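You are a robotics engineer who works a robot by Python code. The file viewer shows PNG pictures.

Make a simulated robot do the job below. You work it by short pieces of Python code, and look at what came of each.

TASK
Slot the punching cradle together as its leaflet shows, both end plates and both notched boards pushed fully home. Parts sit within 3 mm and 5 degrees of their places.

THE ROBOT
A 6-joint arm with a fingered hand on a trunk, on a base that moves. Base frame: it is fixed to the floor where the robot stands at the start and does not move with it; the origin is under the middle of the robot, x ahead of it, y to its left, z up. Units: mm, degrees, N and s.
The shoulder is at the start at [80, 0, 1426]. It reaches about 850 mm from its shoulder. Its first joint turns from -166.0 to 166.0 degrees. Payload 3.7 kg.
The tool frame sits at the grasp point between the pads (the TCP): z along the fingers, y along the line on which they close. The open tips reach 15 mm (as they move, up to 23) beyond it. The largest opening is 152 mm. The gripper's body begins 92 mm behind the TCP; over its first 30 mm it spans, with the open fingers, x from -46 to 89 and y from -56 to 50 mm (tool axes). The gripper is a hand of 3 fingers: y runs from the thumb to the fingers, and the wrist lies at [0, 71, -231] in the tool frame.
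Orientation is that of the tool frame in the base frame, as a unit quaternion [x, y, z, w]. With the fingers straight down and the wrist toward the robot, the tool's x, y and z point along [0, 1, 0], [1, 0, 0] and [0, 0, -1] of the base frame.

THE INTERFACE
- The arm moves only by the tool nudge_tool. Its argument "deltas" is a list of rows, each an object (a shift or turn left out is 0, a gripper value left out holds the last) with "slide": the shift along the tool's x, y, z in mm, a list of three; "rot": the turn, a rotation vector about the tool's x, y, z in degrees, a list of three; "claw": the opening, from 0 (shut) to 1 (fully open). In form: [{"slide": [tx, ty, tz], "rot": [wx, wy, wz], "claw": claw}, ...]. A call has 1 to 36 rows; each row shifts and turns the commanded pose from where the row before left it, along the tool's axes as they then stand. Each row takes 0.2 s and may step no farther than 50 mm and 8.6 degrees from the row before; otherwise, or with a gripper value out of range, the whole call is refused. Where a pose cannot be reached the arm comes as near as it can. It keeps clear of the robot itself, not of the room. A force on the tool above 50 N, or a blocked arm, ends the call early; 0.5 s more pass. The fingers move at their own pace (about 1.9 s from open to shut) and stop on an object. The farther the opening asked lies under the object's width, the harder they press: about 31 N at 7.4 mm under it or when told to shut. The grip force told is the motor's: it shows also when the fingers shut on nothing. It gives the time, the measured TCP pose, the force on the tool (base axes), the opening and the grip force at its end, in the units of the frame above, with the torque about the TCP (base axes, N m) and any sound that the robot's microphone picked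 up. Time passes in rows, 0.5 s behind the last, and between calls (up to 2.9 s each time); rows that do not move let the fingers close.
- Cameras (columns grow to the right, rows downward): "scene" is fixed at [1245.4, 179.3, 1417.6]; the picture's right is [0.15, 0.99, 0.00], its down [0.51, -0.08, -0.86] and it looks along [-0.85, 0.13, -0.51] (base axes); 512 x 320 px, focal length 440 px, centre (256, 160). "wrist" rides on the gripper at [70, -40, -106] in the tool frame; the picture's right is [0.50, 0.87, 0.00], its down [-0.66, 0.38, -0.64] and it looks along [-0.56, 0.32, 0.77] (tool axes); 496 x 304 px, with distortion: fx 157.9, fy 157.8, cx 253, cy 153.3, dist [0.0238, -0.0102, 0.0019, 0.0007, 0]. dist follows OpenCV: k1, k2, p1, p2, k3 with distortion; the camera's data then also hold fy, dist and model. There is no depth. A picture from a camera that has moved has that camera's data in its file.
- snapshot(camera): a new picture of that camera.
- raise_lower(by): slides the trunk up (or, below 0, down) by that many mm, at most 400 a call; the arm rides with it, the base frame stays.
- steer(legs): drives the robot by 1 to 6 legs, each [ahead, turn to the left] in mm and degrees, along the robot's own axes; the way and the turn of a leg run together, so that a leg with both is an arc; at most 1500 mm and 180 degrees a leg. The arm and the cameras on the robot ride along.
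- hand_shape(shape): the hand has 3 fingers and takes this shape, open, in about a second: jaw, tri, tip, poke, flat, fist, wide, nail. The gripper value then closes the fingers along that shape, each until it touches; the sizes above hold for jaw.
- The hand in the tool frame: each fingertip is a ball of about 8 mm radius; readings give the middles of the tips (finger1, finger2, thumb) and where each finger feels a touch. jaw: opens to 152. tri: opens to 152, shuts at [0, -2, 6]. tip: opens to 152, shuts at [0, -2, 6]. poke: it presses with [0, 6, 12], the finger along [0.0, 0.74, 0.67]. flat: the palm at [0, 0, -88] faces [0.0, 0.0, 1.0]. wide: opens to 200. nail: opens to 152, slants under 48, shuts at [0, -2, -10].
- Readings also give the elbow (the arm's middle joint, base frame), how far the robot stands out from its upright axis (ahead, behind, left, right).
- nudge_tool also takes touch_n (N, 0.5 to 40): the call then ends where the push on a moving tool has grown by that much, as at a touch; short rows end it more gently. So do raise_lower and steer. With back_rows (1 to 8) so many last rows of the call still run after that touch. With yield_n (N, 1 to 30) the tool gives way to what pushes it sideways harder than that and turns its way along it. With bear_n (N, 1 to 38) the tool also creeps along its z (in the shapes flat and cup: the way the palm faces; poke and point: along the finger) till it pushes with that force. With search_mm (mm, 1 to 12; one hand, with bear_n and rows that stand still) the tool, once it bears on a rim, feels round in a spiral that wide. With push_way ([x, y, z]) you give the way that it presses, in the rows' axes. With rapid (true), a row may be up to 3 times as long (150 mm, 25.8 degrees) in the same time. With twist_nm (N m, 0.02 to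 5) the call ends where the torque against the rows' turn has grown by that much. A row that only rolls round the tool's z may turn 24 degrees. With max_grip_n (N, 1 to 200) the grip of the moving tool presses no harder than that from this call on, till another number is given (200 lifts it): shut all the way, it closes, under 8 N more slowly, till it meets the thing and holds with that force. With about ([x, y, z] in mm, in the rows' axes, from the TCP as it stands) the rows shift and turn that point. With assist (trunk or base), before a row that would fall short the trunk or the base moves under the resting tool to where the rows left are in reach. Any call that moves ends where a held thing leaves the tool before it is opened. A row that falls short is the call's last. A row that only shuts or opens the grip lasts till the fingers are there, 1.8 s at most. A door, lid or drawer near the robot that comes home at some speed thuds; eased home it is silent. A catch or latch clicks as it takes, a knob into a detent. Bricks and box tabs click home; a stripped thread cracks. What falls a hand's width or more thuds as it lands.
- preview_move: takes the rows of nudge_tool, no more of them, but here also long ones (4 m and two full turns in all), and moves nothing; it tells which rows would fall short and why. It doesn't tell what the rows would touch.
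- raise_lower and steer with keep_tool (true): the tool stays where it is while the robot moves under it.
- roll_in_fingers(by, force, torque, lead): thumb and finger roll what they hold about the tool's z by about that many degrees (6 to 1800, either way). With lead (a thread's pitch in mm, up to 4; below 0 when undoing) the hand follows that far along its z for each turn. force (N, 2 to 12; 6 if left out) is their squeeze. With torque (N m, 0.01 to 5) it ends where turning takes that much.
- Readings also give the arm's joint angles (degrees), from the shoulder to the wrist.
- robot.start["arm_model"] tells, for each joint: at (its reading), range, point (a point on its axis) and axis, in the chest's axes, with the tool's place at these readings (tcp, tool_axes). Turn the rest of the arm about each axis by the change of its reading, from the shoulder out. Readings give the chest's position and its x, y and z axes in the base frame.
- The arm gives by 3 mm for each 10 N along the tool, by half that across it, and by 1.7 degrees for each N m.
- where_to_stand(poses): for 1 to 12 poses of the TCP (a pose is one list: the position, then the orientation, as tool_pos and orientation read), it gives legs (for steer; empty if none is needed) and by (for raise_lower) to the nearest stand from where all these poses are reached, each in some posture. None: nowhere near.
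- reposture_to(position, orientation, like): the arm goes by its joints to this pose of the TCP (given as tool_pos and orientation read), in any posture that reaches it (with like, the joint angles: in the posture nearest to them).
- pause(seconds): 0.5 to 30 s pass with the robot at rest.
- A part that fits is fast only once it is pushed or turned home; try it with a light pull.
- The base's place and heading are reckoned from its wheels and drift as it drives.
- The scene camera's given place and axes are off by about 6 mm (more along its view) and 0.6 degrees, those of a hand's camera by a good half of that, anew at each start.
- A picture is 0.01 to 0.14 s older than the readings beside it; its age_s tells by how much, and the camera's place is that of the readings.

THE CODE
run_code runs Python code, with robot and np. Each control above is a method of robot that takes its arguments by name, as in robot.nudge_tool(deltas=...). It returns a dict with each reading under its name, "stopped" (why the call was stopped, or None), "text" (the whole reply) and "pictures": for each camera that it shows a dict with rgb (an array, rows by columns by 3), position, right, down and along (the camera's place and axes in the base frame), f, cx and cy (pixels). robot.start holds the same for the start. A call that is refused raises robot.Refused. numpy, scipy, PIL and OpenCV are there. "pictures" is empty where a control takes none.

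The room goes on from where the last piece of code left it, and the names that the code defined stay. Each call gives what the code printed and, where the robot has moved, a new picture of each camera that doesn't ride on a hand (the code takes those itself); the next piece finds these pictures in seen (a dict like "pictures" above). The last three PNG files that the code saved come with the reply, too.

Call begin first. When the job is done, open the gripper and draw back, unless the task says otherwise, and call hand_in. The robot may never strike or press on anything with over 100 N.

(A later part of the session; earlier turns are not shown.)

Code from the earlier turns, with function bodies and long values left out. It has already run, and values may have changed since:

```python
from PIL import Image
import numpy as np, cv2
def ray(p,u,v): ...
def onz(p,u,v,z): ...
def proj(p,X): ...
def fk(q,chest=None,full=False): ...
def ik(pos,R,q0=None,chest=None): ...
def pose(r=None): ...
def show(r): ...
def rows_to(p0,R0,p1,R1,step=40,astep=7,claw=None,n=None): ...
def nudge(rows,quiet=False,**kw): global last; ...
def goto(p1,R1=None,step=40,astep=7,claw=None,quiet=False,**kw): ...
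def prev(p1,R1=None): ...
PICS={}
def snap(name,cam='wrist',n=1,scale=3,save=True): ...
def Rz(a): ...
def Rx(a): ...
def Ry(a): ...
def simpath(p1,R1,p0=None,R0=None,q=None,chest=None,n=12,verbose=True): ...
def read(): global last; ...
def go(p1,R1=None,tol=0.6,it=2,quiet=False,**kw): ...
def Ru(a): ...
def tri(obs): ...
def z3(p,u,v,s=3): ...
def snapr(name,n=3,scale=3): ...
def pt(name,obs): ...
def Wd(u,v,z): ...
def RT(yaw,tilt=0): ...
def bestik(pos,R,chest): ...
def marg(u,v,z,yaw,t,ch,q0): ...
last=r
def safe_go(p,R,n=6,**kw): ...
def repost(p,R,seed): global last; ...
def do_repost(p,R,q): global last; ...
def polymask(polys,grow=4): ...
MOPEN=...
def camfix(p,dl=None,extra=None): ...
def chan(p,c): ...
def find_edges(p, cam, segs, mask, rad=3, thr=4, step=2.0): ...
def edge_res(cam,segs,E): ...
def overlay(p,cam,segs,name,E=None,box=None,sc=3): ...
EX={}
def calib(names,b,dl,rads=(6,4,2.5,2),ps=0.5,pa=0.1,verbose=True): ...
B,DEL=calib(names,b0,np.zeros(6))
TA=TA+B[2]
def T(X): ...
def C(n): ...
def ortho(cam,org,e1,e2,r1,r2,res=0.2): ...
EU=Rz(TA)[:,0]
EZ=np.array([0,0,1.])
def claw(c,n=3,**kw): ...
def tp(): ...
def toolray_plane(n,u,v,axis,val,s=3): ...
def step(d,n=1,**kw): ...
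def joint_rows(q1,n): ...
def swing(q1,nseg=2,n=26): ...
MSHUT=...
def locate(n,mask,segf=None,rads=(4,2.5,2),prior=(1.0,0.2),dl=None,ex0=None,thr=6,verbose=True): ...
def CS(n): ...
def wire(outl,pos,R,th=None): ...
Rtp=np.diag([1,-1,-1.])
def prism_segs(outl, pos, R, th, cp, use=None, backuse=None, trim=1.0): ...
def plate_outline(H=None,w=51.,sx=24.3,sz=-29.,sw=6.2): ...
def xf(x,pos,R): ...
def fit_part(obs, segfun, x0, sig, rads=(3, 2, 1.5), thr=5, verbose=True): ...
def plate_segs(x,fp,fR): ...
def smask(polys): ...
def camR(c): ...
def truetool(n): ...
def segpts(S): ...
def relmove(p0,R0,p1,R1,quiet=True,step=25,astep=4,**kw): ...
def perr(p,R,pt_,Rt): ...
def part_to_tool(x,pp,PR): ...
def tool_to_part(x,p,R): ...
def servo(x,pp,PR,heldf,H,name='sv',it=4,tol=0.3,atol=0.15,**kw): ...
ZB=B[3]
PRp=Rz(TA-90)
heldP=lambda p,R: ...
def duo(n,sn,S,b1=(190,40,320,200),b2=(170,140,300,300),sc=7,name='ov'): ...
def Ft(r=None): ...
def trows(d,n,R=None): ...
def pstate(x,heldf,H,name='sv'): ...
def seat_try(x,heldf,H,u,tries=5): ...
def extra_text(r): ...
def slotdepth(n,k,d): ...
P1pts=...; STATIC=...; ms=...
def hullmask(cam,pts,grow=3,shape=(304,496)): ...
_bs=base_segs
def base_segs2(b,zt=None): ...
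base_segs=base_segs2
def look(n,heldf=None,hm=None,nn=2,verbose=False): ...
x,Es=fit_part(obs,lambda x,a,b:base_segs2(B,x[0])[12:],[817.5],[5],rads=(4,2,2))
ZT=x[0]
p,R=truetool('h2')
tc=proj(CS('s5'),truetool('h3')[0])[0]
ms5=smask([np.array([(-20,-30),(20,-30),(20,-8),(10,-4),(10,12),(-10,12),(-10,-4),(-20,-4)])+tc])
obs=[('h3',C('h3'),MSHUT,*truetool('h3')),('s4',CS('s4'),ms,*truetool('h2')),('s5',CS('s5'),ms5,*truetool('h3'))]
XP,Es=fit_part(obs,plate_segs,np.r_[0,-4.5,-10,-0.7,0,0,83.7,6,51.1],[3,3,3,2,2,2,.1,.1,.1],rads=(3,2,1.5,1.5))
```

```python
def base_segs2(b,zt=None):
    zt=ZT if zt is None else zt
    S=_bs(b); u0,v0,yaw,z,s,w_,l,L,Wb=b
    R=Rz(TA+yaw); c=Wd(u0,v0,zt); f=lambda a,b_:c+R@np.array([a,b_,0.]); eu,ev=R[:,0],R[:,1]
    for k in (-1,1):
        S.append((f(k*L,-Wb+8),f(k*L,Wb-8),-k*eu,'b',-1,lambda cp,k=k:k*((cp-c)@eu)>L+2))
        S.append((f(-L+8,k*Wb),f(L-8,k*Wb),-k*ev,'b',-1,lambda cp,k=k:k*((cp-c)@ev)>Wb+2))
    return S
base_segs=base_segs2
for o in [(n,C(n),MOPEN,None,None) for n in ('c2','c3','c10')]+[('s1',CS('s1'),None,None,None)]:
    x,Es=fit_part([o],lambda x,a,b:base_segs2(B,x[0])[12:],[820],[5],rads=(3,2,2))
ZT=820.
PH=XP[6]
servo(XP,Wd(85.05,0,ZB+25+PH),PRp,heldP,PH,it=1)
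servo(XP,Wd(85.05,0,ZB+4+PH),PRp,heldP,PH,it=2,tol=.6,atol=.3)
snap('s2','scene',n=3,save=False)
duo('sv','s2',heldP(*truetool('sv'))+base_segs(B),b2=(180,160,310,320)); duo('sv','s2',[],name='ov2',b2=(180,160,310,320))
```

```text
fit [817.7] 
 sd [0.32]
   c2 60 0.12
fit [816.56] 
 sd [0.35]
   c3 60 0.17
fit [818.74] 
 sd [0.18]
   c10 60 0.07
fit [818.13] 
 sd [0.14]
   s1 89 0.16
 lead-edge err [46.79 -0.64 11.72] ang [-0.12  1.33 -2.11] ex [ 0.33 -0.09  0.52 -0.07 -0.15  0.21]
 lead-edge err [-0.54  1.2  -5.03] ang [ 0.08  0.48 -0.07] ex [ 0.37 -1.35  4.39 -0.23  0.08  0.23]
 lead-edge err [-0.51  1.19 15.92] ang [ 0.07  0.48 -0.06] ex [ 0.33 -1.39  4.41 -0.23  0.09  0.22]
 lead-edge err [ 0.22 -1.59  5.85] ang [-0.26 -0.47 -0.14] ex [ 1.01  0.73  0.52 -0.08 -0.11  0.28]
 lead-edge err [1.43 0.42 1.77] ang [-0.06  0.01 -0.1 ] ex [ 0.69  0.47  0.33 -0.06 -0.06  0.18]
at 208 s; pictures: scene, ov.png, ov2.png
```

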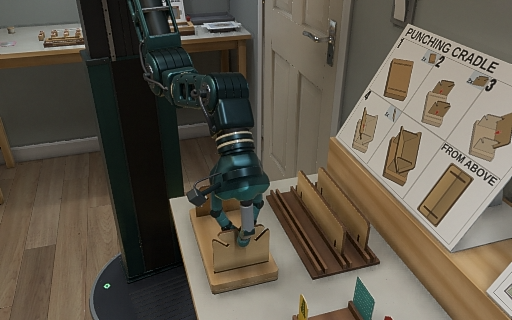

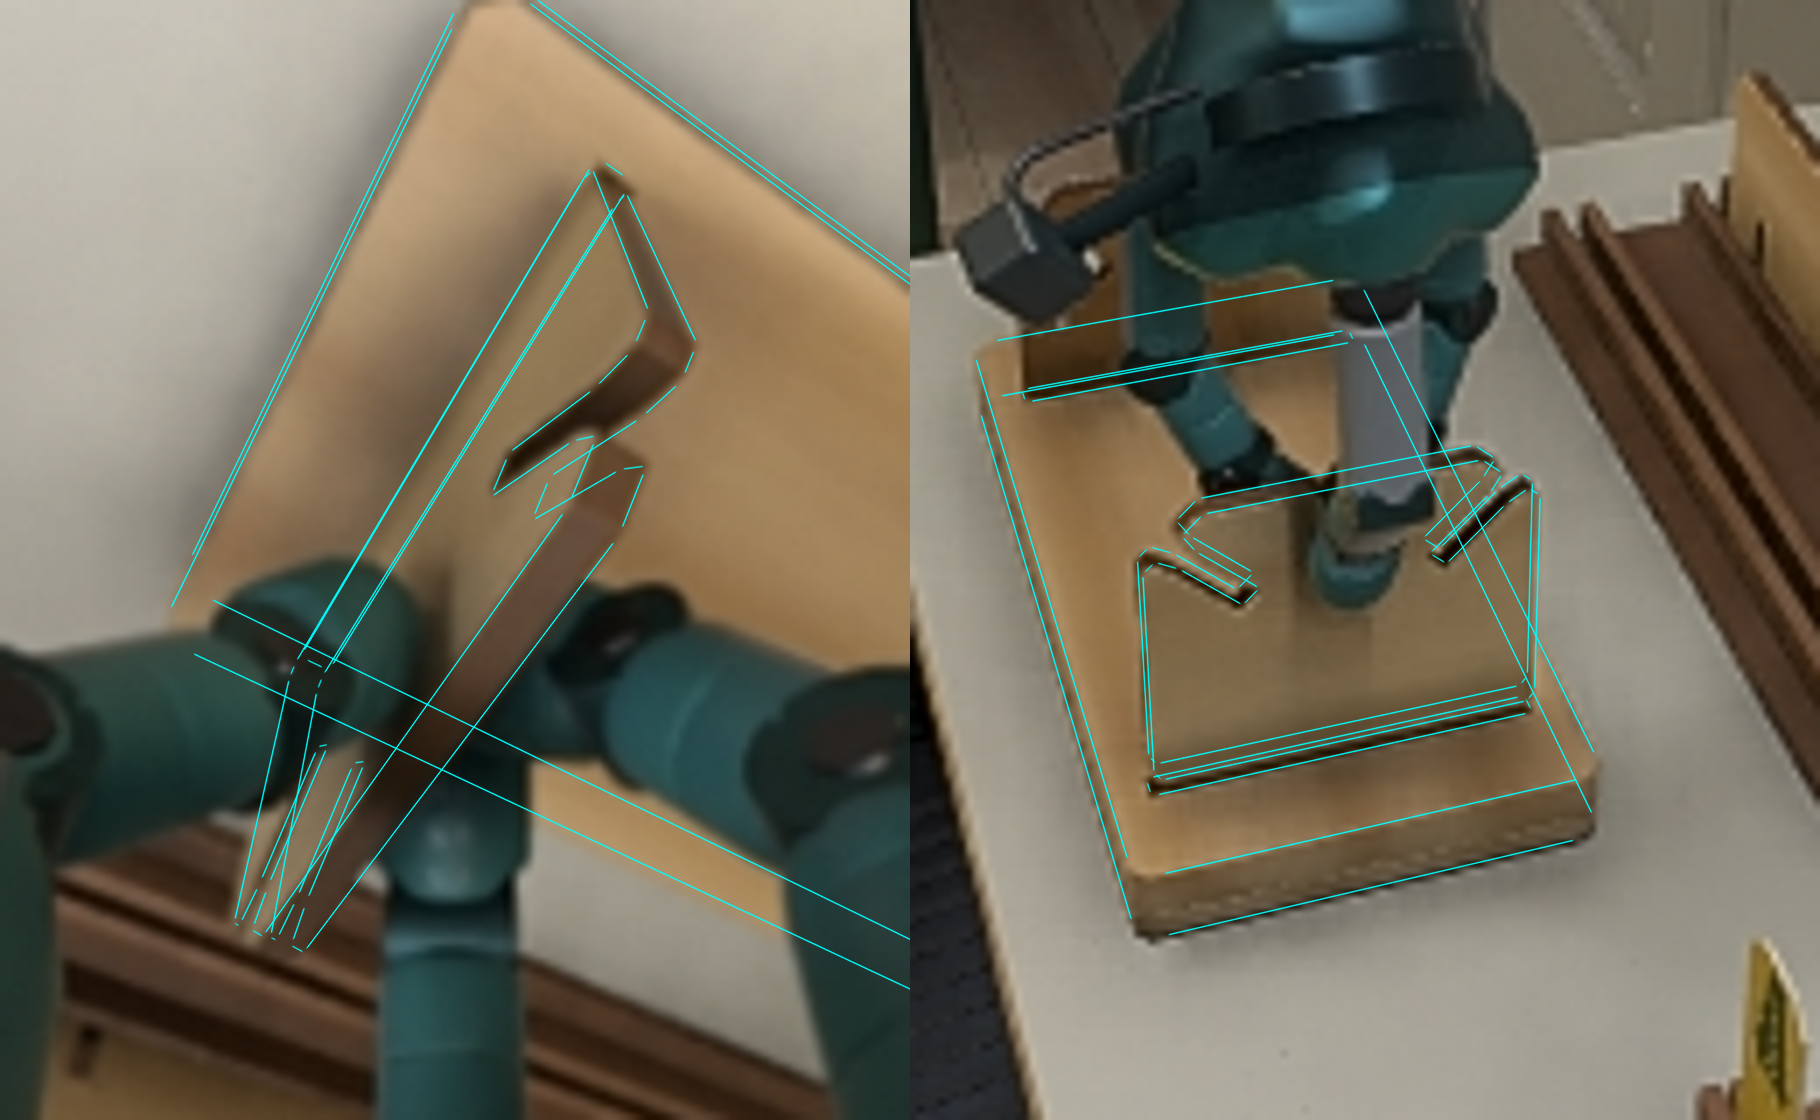

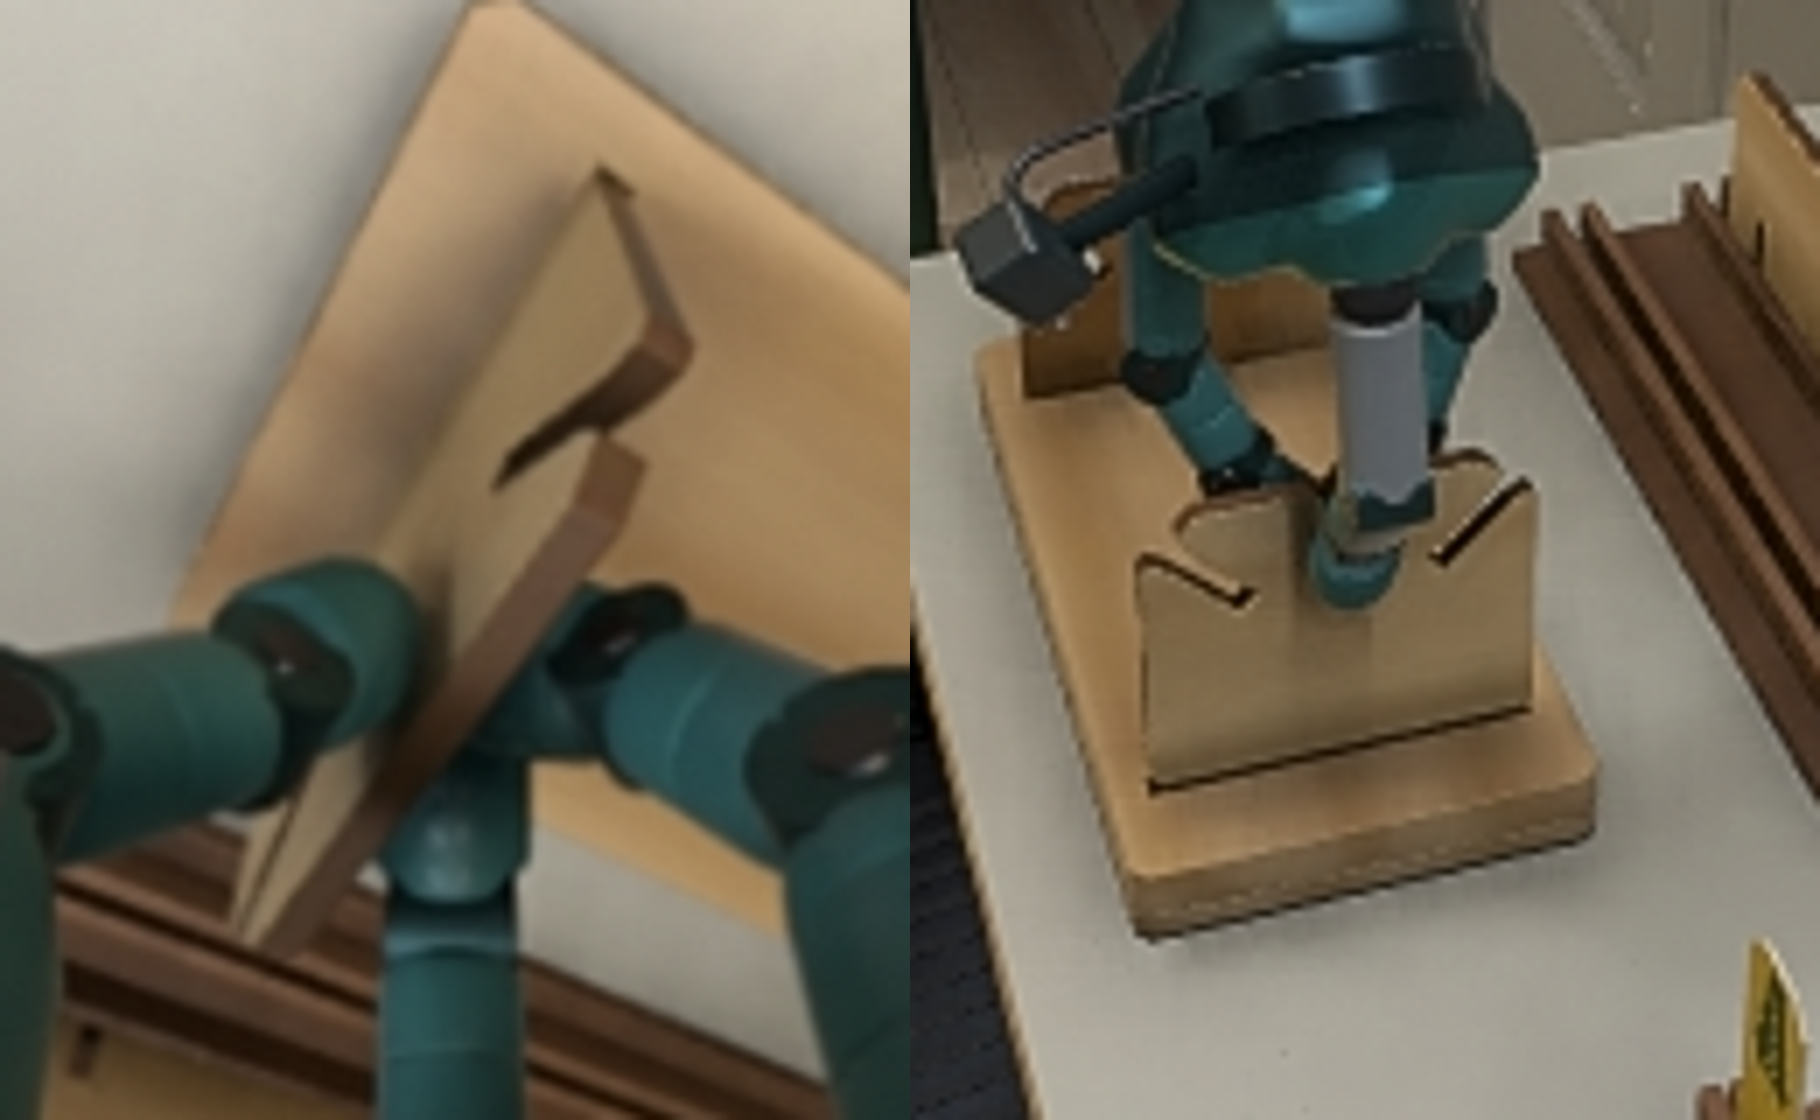

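```python
ZT=818.
def base_segs2(b,zt=None):
    zt=ZT if zt is None else zt
    S=_bs(b); u0,v0,yaw,z,s,w_,l,L,Wb=b
    R=Rz(TA+yaw); c=Wd(u0,v0,zt); f=lambda a,b_:c+R@np.array([a,b_,0.]); eu,ev=R[:,0],R[:,1]
    for k in (-1,1):
        S.append((f(k*L,-Wb+8),f(k*L,Wb-8),-k*eu,'w',1,lambda cp,k=k:L-5<=k*((cp-c)@eu)<L+15))
        S.append((f(-L+8,k*Wb),f(L-8,k*Wb),-k*ev,'w',1,lambda cp,k=k:Wb-5<=k*((cp-c)@ev)<Wb+15))
        S.append((f(k*L,-Wb+8),f(k*L,Wb-8),-k*eu,'b',-1,lambda cp,k=k:k*((cp-c)@eu)>L+40))
        S.append((f(-L+8,k*Wb),f(L-8,k*Wb),-k*ev,'b',-1,lambda cp,k=k:k*((cp-c)@ev)>Wb+40))
    return S
base_segs=base_segs2
a,b=pstate(XP,heldP,PH); le=T(a-b[:,2]*PH)[0]
r=nudge(trows([85.05-le[0],-le[1],-2],2)+trows([0,0,-9],9),touch_n=2.5); read()
a,b=pstate(XP,heldP,PH); le=T(a-b[:,2]*PH)[0]
if le[2]>ZB-2.5:
    du=85.05-le[0]; s=np.sign(du)
    rows=trows([0,-le[1],0],3)+trows([du+s*1.0,0,0],10)+trows([-s*2.0,0,0],12)+trows([s*1.0,0,0],5)+[{}]*3
    r=nudge(rows,bear_n=3); read()
    a,b=pstate(XP,heldP,PH)
snap('s2','scene',n=3,save=False)
duo('sv','s2',heldP(*truetool('sv'))+base_segs(B),b2=(180,160,310,320)); duo('sv','s2',[],name='ov2',b2=(180,160,310,320))
```

```text
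lead edge [ 87.52  -0.7  847.12] F [-0.33 -0.18 -0.33] Tq [0.02 0.02 0.  ] ex [ 0.25 -0.5  -0.38  0.04  0.02  0.02]
t 210.2 pos [644.1, 246.8, 915.4] q [0.767, -0.641, 0.005, -0.009] F [-0.3, -0.3, 0.8] T [0.0, 0.0, 0.01] open 7.1 grip 31.4 J [-2.8, 27.3, 0.0, 79.1, -8.9, -66.2, -166.6] stopped stopped in row 9: the force on the tool changed by as much as was asked; the commanded pose now lies on the row's line, as far along as the tool got
lead edge [ 84.89   1.66 841.38] F [-0.67 -0.1   0.64] Tq [ 0.05 -0.01  0.02] ex [-0.08  0.05 -0.22  0.03 -0.03  0.06]
t 217.4 pos [644.4, 245.9, 915.6] q [0.767, -0.641, 0.005, -0.009] F [-0.5, 0.1, 2.8] T [0.03, -0.04, 0.02] open 7.1 grip 31.6 J [-2.6, 27.0, 0.0, 79.5, -8.8, -66.2, -166.8] stopped None
lead edge [ 83.89  -0.32 840.37] F [0.06 0.42 3.16] Tq [-0.01 -0.03  0.02] ex [-0.39  0.06  0.05 -0.02 -0.06  0.03]
at 218 s; pictures: scene, ov.png, ov2.png
```

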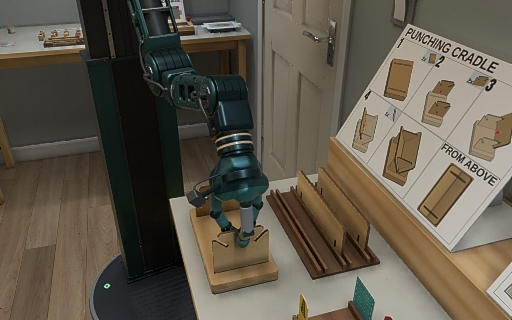

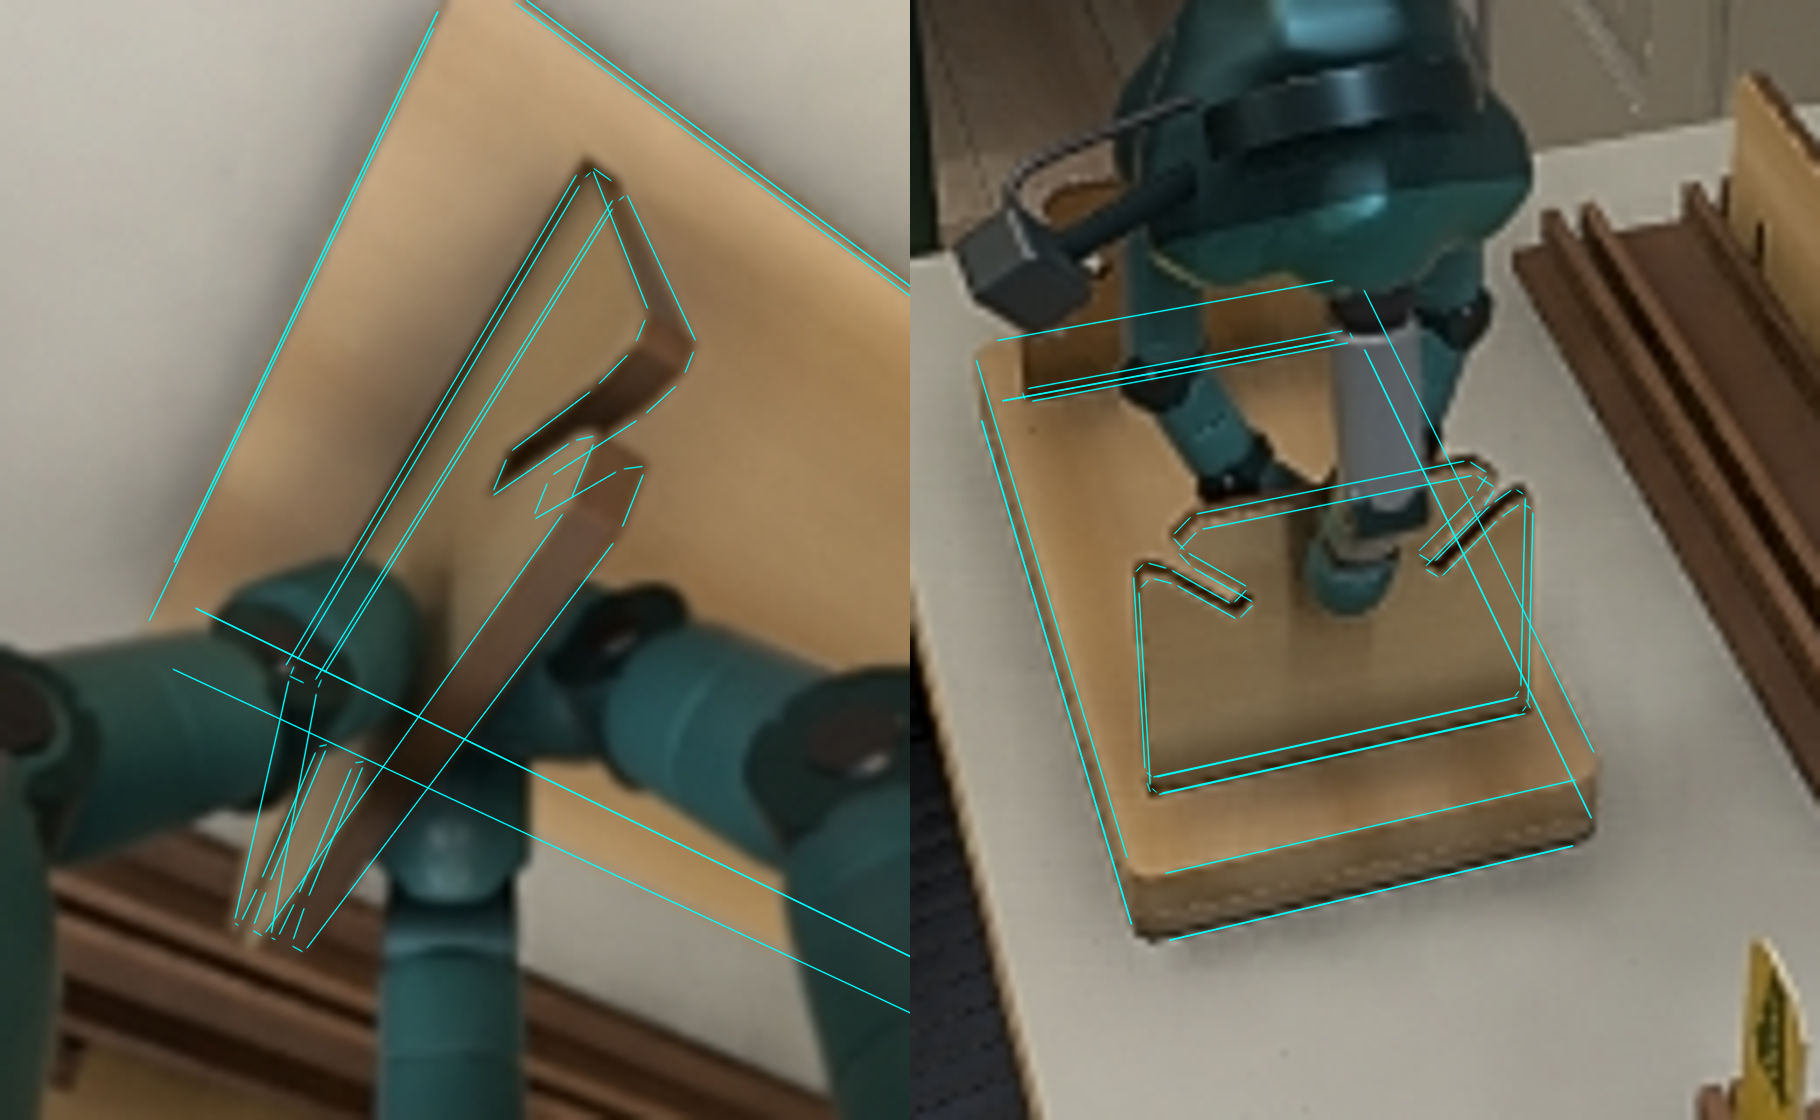

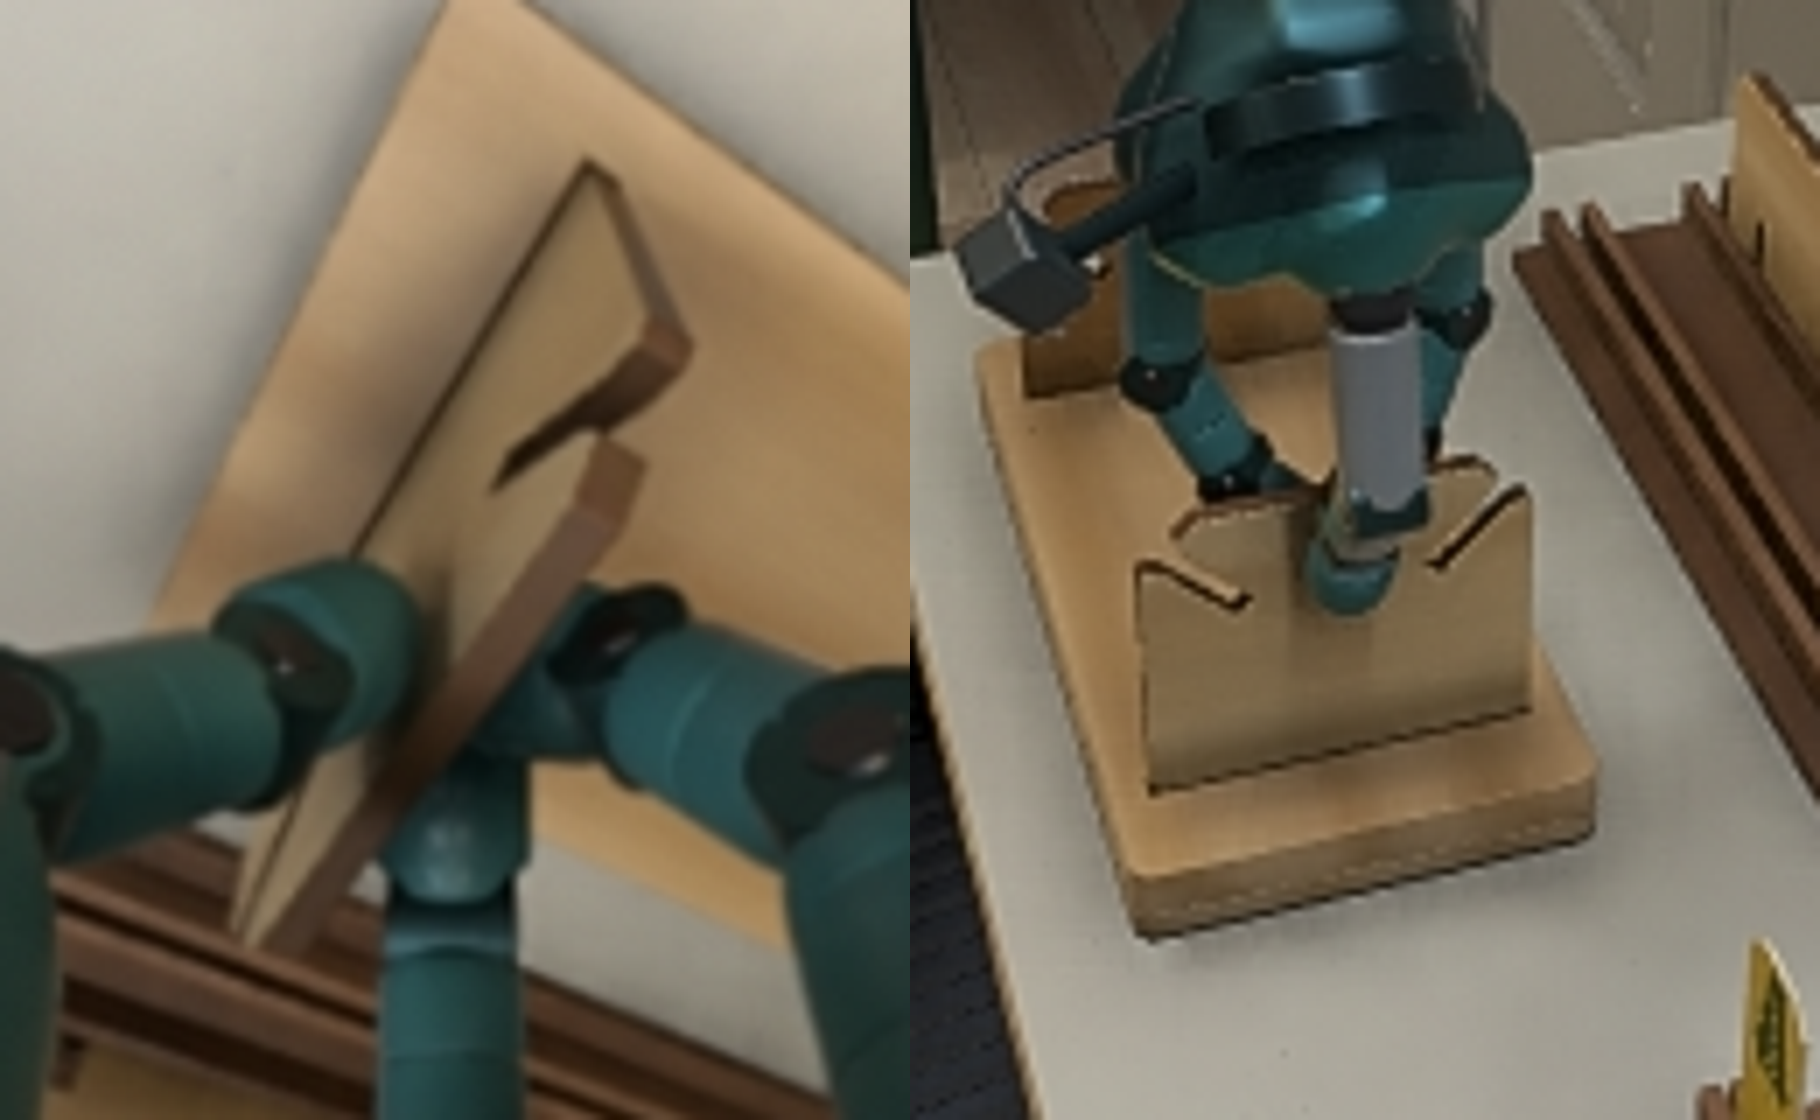

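```python
rows=trows([2.6,0,0],16)+[{}]*2+trows([-1.0,0,0],6)+[{}]*3
r=nudge(rows,bear_n=2.5); read()
a,b=pstate(XP,heldP,PH)
snap('s2','scene',n=3,save=False)
duo('sv','s2',[],name='ov2',b2=(180,160,310,320))
```

```text
t 223.7 pos [644.7, 245.5, 901.6] q [0.767, -0.642, 0.004, -0.008] F [0.0, 0.2, -0.1] T [0.0, 0.05, -0.01] open 7.1 grip 30.6 J [-2.5, 27.1, 0.0, 76.5, -9.0, -63.4, -166.4] stopped None
lead edge [ 85.84  -0.44 828.27] F [-0.63  0.25 -0.32] Tq [-0.02  0.02 -0.02] ex [ 0.49  0.38  0.27 -0.04  0.01  0.05]
at 224 s; pictures: scene, ov2.png
```

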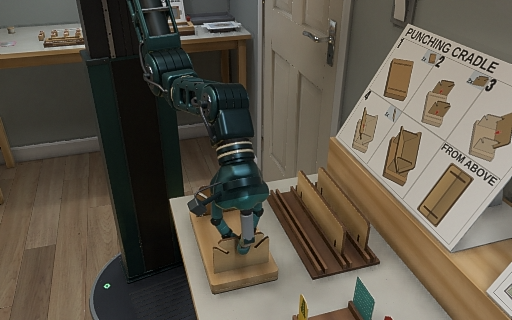

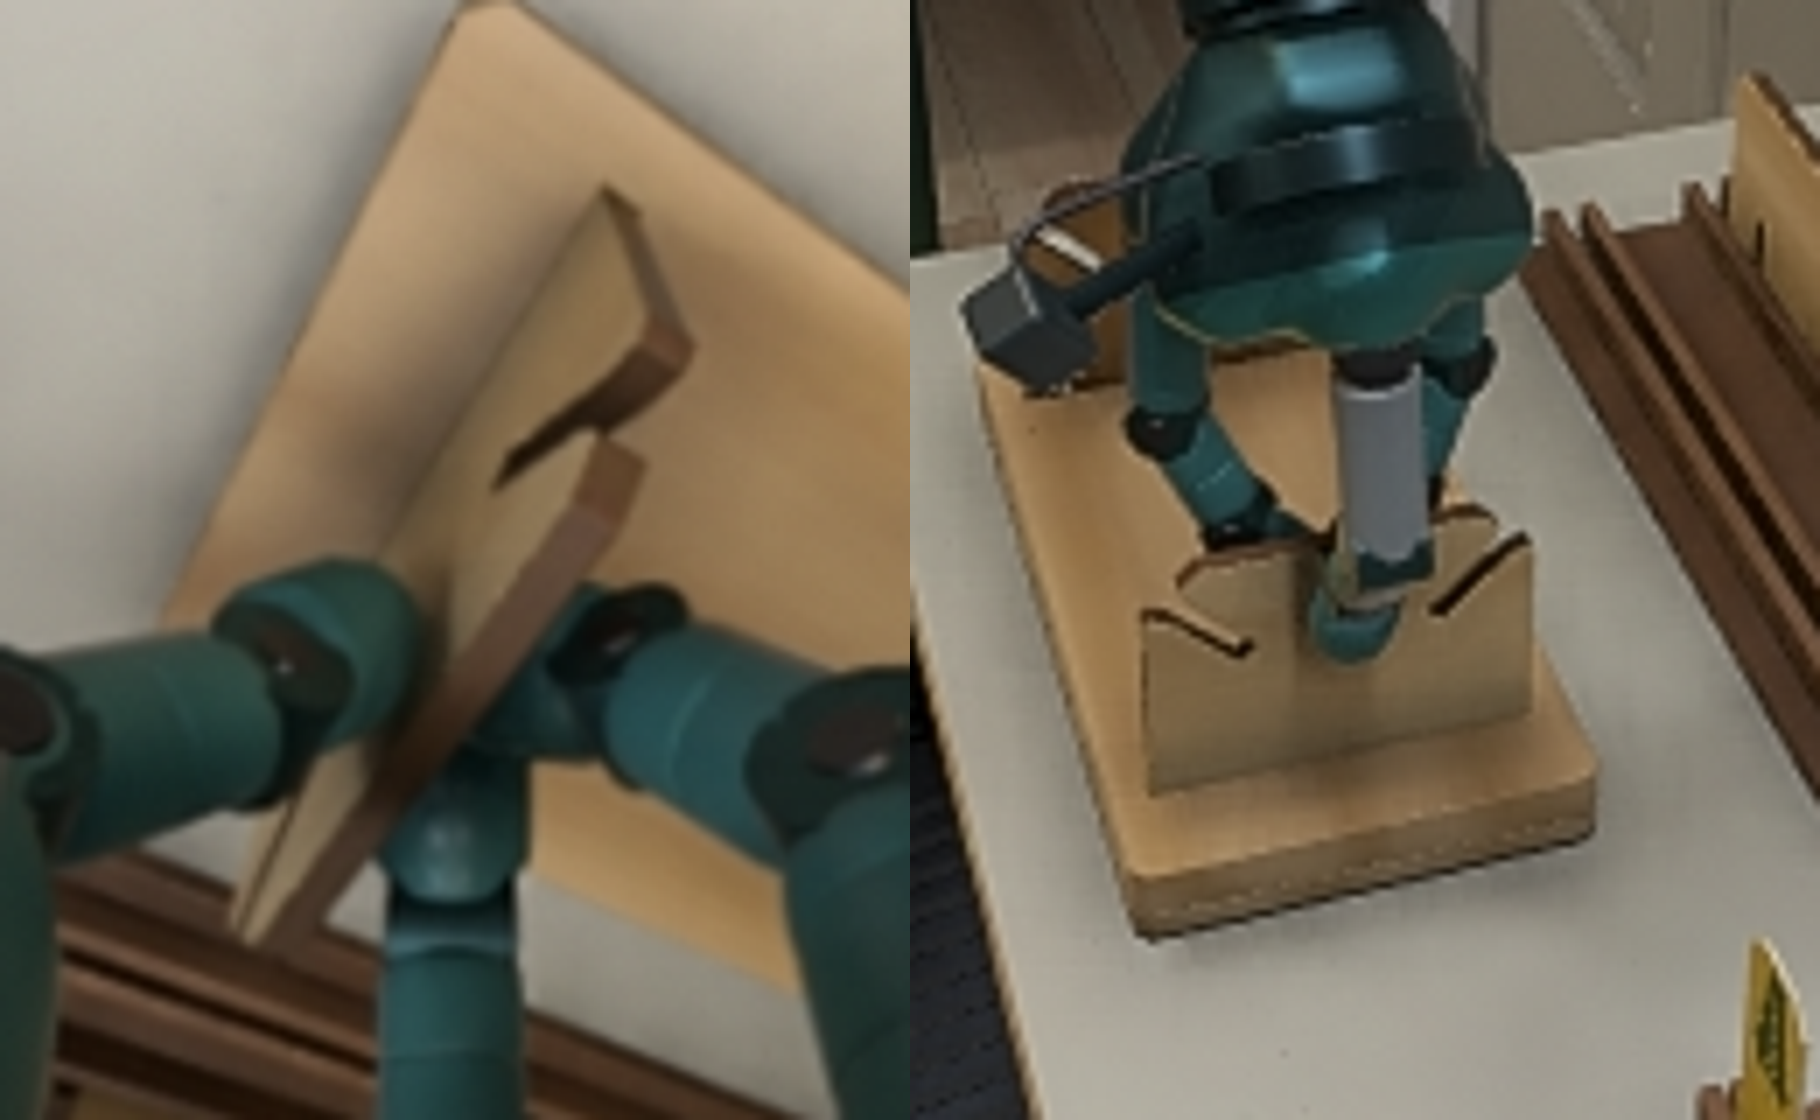

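```python
for f in (6,15):
    r=nudge([{}]*10,bear_n=f,quiet=True); print(f,extra_text(r)); read(); a,b=pstate(XP,heldP,PH)
r=nudge([{}]*8,bear_n=2,quiet=True); read(); print(Ft())
claw(0.22)
r=nudge(trows([0,0,60],6),touch_n=5); read()
P2pts=segpts(plate_segs(np.r_[0,0,0,0,0,0,84,6,51],Wd(85.1,0,911.3),PRp@Rtp)); STATIC=[P1pts,P2pts]
safe_go(Wd(0,20,965),RT(150,0),it=0,claw=1.0)
look('a1',hm=MOPEN,nn=4,verbose=True); snap('a1v',n=1)
snap('s6','scene',n=5,save=False)
```

```text
6 []
lead edge [ 86.22  -0.38 826.83] F [-1.1  -0.13  5.61] Tq [-0.03  0.05 -0.03] ex [ 0.19 -0.4  -0.3   0.04 -0.08  0.13]
15 []
lead edge [ 87.03  -0.3  827.45] F [-3.7  -0.33 14.96] Tq [-0.03  0.06 -0.04] ex [ 0.47  0.62  0.44 -0.06 -0.01  0.08]
[-0.15 -0.28  2.51]
t 233.8 pos [645.5, 245.8, 900.4] q [0.767, -0.641, 0.005, -0.009] F [0.1, -0.3, 0.1] T [0.04, 0.0, 0.01] open 35.3 grip 0.1 J [-2.5, 27.1, 0.0, 76.2, -9.0, -63.1, -166.3] stopped None
tips [[20.2, 11.8, 6.2], [-22.5, 13.6, 6.6], [-0.2, -25.5, 5.9]]
t 236.6 pos [646.3, 244.5, 959.6] q [0.767, -0.641, 0.005, -0.01] F [-0.3, 0.1, 0.2] T [0.0, 0.02, -0.01] open 35.3 grip 0.0 J [-2.4, 29.2, 0.0, 85.5, -8.2, -74.4, -168.3] stopped None
t 239.1 pos [560.3, 247.9, 965.2] q [-0.573, 0.82, 0.002, 0.001] F [0.0, 1.3, 0.0] T [-0.01, -0.01, -0.01] open 150.6 grip 0.0 J [-12.2, 21.8, 0.0, 100.2, -30.5, -94.3, -137.4] stopped None
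locate a1 108 0.05 [-0.07  0.59 -1.06 -0.03  0.04  0.  ]
at 239 s; pictures: scene, a1v.png
```

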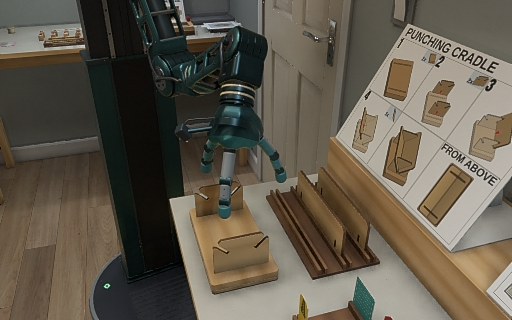

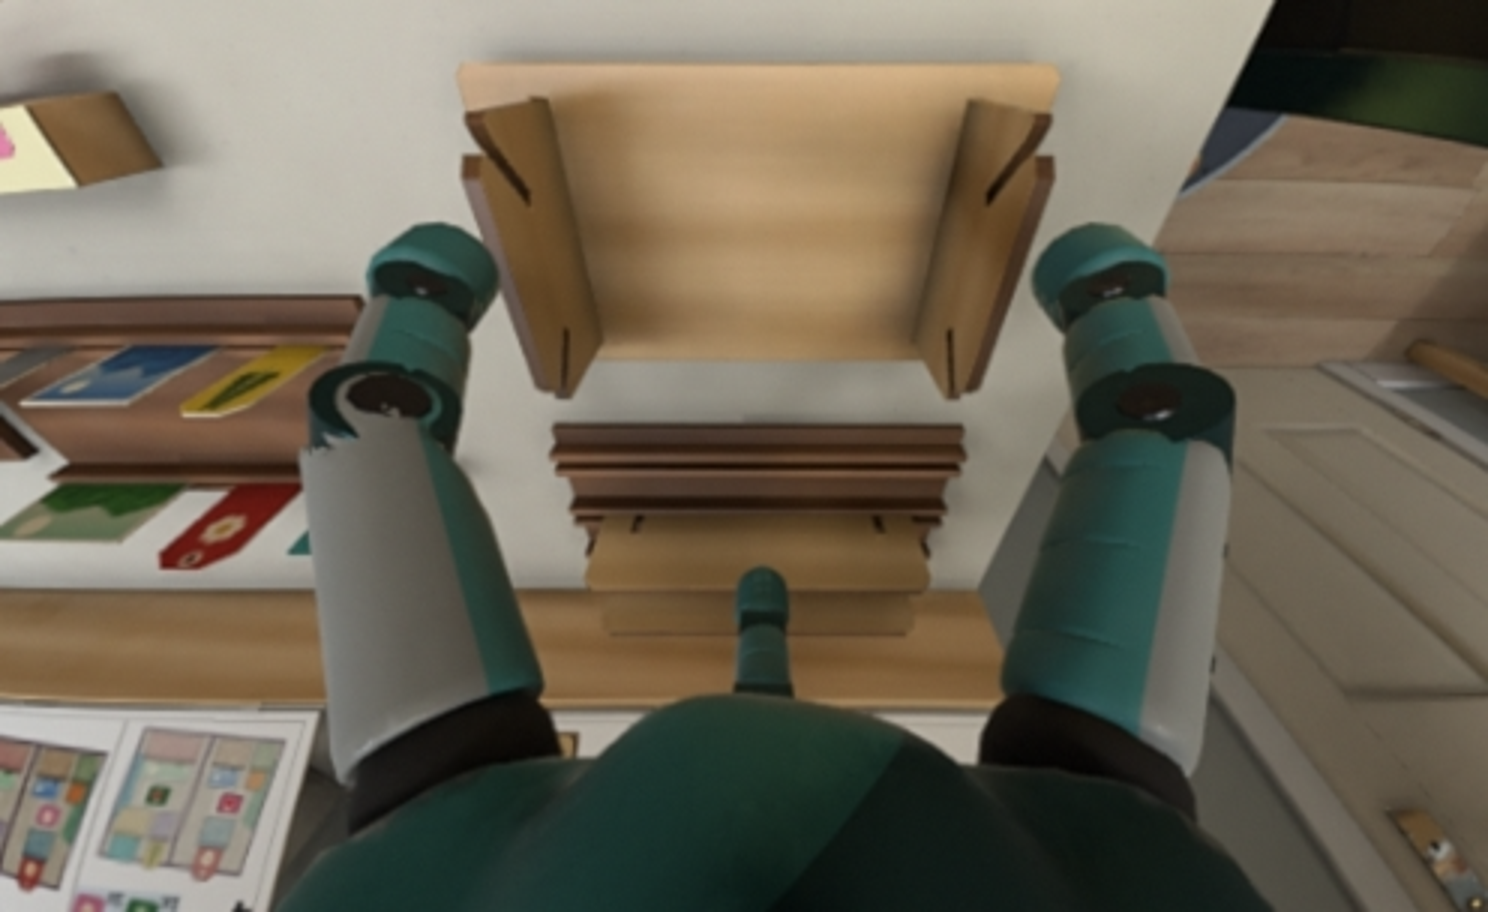

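```python
safe_go(Wd(0,110,965),RT(150,20),it=0)
safe_go(Wd(0,135,925),RT(150,30),it=0)
snap('a2',n=5)
Image.fromarray(ortho(C('a2'),Wd(0,187,0),EU,EZ,(-135,135),(820,915),.15)).save('ov.png')
```

```text
t 240.8 pos [547.5, 340.8, 965.3] q [-0.563, 0.808, 0.158, 0.072] F [-0.3, -0.5, -0.5] T [0.01, -0.01, 0.0] open 150.6 grip 0.1 J [-13.9, 22.9, 0.0, 97.8, -15.3, -90.2, -124.1] stopped None
t 242.1 pos [540.5, 361.6, 925.4] q [-0.551, 0.793, 0.234, 0.111] F [-0.4, -0.1, -0.1] T [-0.02, -0.01, -0.02] open 150.6 grip 0.0 J [-11.8, 18.4, 0.0, 93.1, -6.7, -77.6, -119.1] stopped None
at 242 s; pictures: scene, a2.png, ov.png
```

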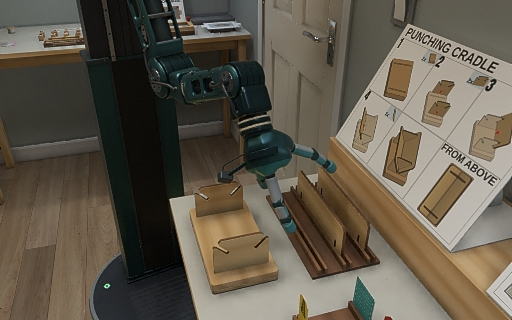

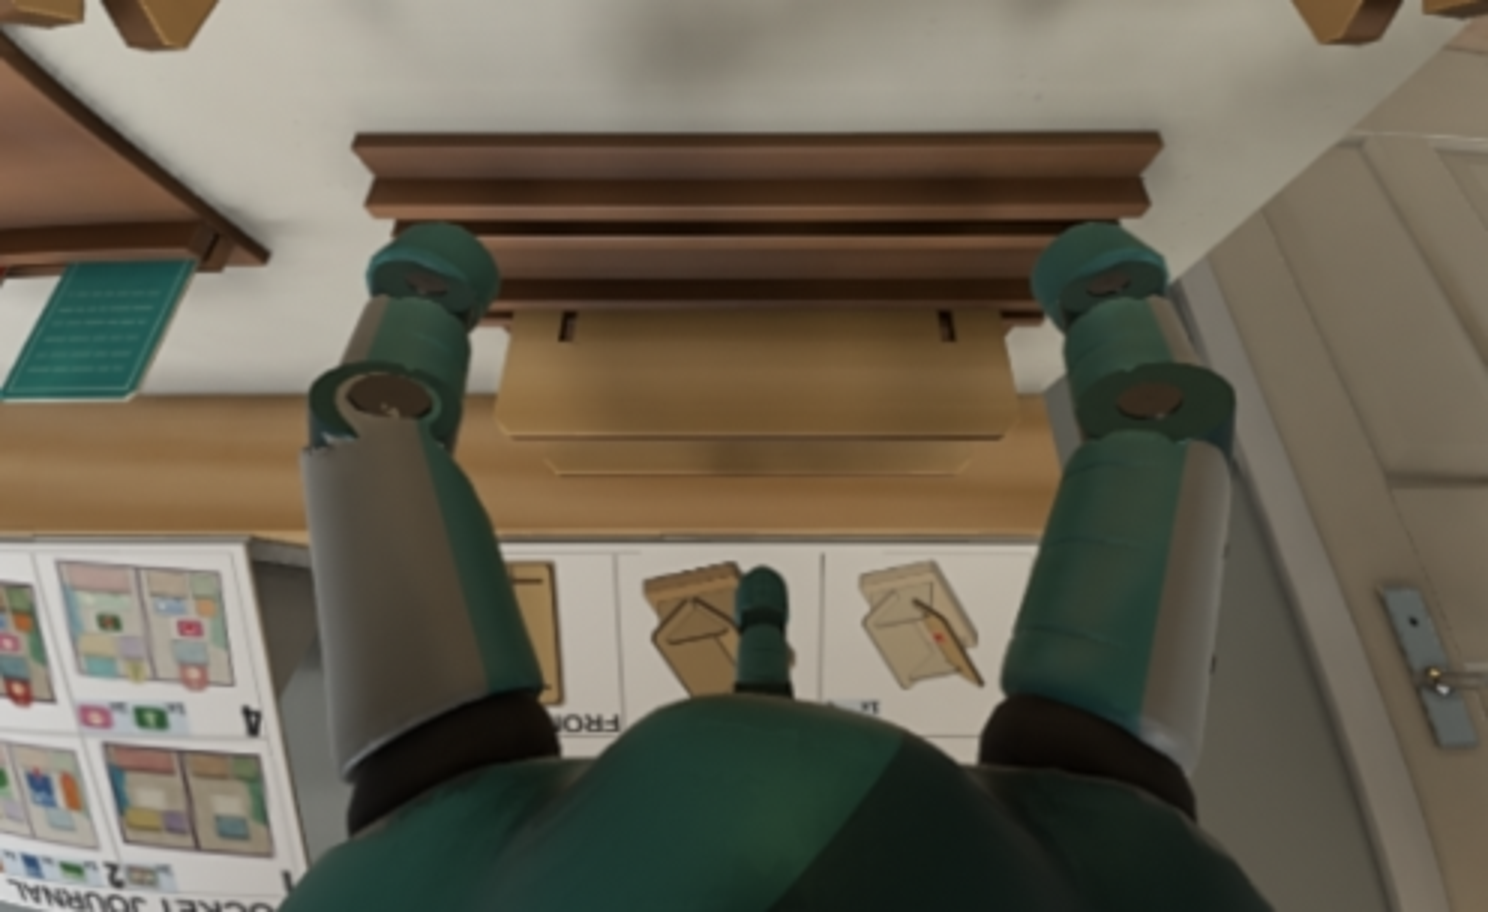

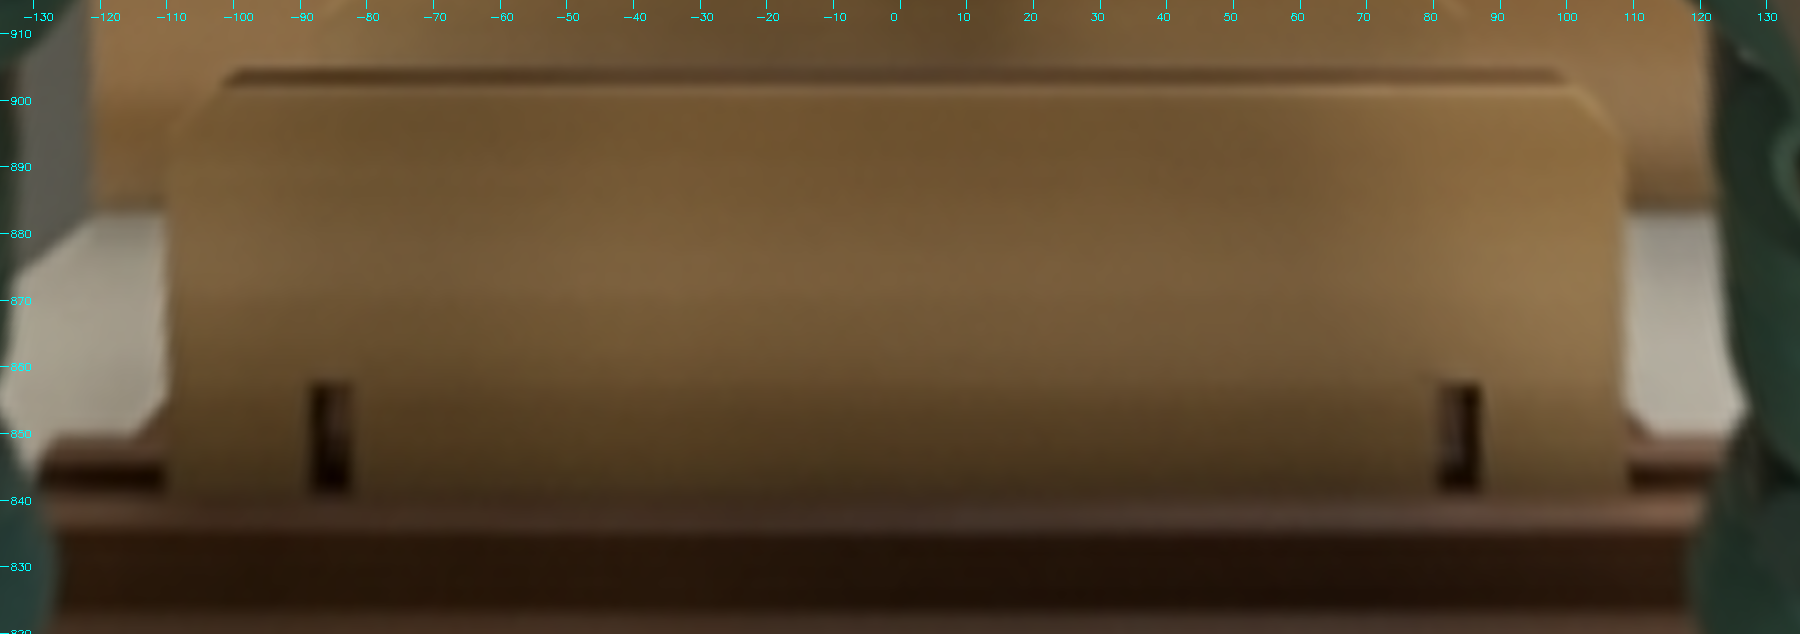

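```python
PUSE_S=[0,2,3,4,7,11,14,15,16,18,19]
def seated_outline(sx,sz,sw):
    o=plate_outline(70,51.1,sx,sz,sw); return o
def two_plates(x,fp=None,fR=None):
    S=[]
    for k,xx in ((-1,x[:6]),(1,x[6:12])):
        p,R=xf(xx,Wd(k*85.05,0,911.3),Rz(TA))
        S+=prism_segs(seated_outline(*x[12:15]),p,R@Rz(-90),6.0,None,[0,2,3,4,14,15,16,18,19,7,11],[0,18,19,7,11])
    return S
obs=[('a1',C('a1'),MOPEN,None,None),('s6',CS('s6'),smask([[(215,175),(235,175),(235,222),(215,222)]]),None,None)]
XS,Es=fit_part(obs,two_plates,np.r_[np.zeros(12),24.3,-29,6.3],[1.5,1,1,.3,1.5,.3]*2+[1,1,.3],rads=(2,1.5,1.5))
Image.fromarray(np.hstack([overlay(PICS['a1'],C('a1'),two_plates(XS),None,Es[0],box=(145,15,360,145),sc=6),overlay(PICS['s6'],CS('s6'),two_plates(XS),None,Es[1],box=(185,165,285,295),sc=6)])).save('ov.png')
safe_go(Wd(0,60,1000),RT(155,10),it=0,claw=0.2)
safe_go(Wd(0,0,1010),RT(165,0),it=0)
q=repost(Wd(0,0,1010),RT(-100,0),[-5,30,0,80,35,-100,130])
if swing(q):
    safe_go(Wd(0,150,980),RT(-92,0),it=0,claw=0.17)
    safe_go(Wd(0,186,930),RT(-90,0),it=0)
    snap('b1',n=3); print(T(truetool('b1')[0]),last['fingertips'])
```

```text
fit [ -0.74  -0.38   0.75   0.22  -0.06  -0.19   0.15   0.13   1.55  -0.29   0.31  -0.13  24.5  -30.05   5.87] 
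 sd [0.17 0.14 0.32 0.18 0.26 0.11 0.07 0.11 0.1  0.15 0.21 0.1  0.18 0.22 0.13]
   a1 311 0.19
   s6 170 0.26
t 243.6 pos [557.6, 292.5, 998.8] q [-0.606, 0.791, 0.077, 0.04] F [-0.9, -0.1, 0.3] T [0.02, -0.01, -0.03] open 67.6 grip 0.0 J [-12.1, 24.5, 0.0, 104.0, -20.4, -96.7, -137.8] stopped None
t 245.6 pos [563.5, 229.3, 1011.3] q [-0.675, 0.738, -0.001, -0.002] F [0.0, 0.3, 1.0] T [0.01, 0.02, 0.02] open 30.7 grip 0.1 J [-7.9, 22.6, 0.0, 109.8, -20.9, -97.0, -156.2] stopped None
ik [   6.   28.    0.  100.   42. -110.  125.] 0.0
    [  -2.   -1. 1009.] [-0. -0. -1.]
    [  25.   80. 1027.] [ 0.16  0.53 -0.83]
    [  75.  107. 1068.] [ 0.49  0.7  -0.52]
    [ 120.   77. 1088.] [ 0.79  0.49 -0.37]
    [ 127.   25. 1067.] [ 0.84  0.13 -0.53]
    [  81.   -8. 1026.] [ 0.54 -0.08 -0.84]
    [   0.    0. 1010.] [ 0.  0. -1.]
every row is in reach
t 251.3 pos [669.9, 325.7, 1089.7] q [0.343, 0.753, 0.515, 0.224] F [-0.5, 0.3, -0.4] T [-0.03, 0.0, -0.02] open 30.7 grip 0.2 J [-0.7, 25.3, 0.0, 105.1, 10.7, -103.7, -15.5] stopped None
every row is in reach
t 256.9 pos [563.7, 230.1, 1012.1] q [1.0, -0.002, -0.001, 0.002] F [-0.5, 0.6, 0.3] T [0.03, 0.0, 0.0] open 30.7 grip 0.1 J [6.0, 28.3, 0.0, 100.0, 41.5, -110.6, 125.7] stopped None
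t 259.3 pos [543.2, 377.7, 979.0] q [0.998, 0.066, -0.001, 0.001] F [0.4, 0.0, 0.7] T [0.0, -0.02, 0.03] open 25.7 grip 0.1 J [-12.2, 33.4, 0.0, 82.7, 35.8, -95.5, 125.1] stopped None
t 260.6 pos [533.9, 413.6, 931.4] q [0.996, 0.086, 0.002, 0.0] F [0.5, -0.4, -0.2] T [0.06, 0.01, -0.01] open 25.7 grip 0.0 J [-16.3, 33.8, 0.0, 71.4, 35.1, -85.4, 119.9] stopped None
[[ -0.83 186.45 932.34]] [[18.8, 10.8, 5.9], [-17.7, 10.6, 5.1], [0.3, -21.4, 5.5]]
at 261 s; pictures: scene, ov.png, b1.png
```

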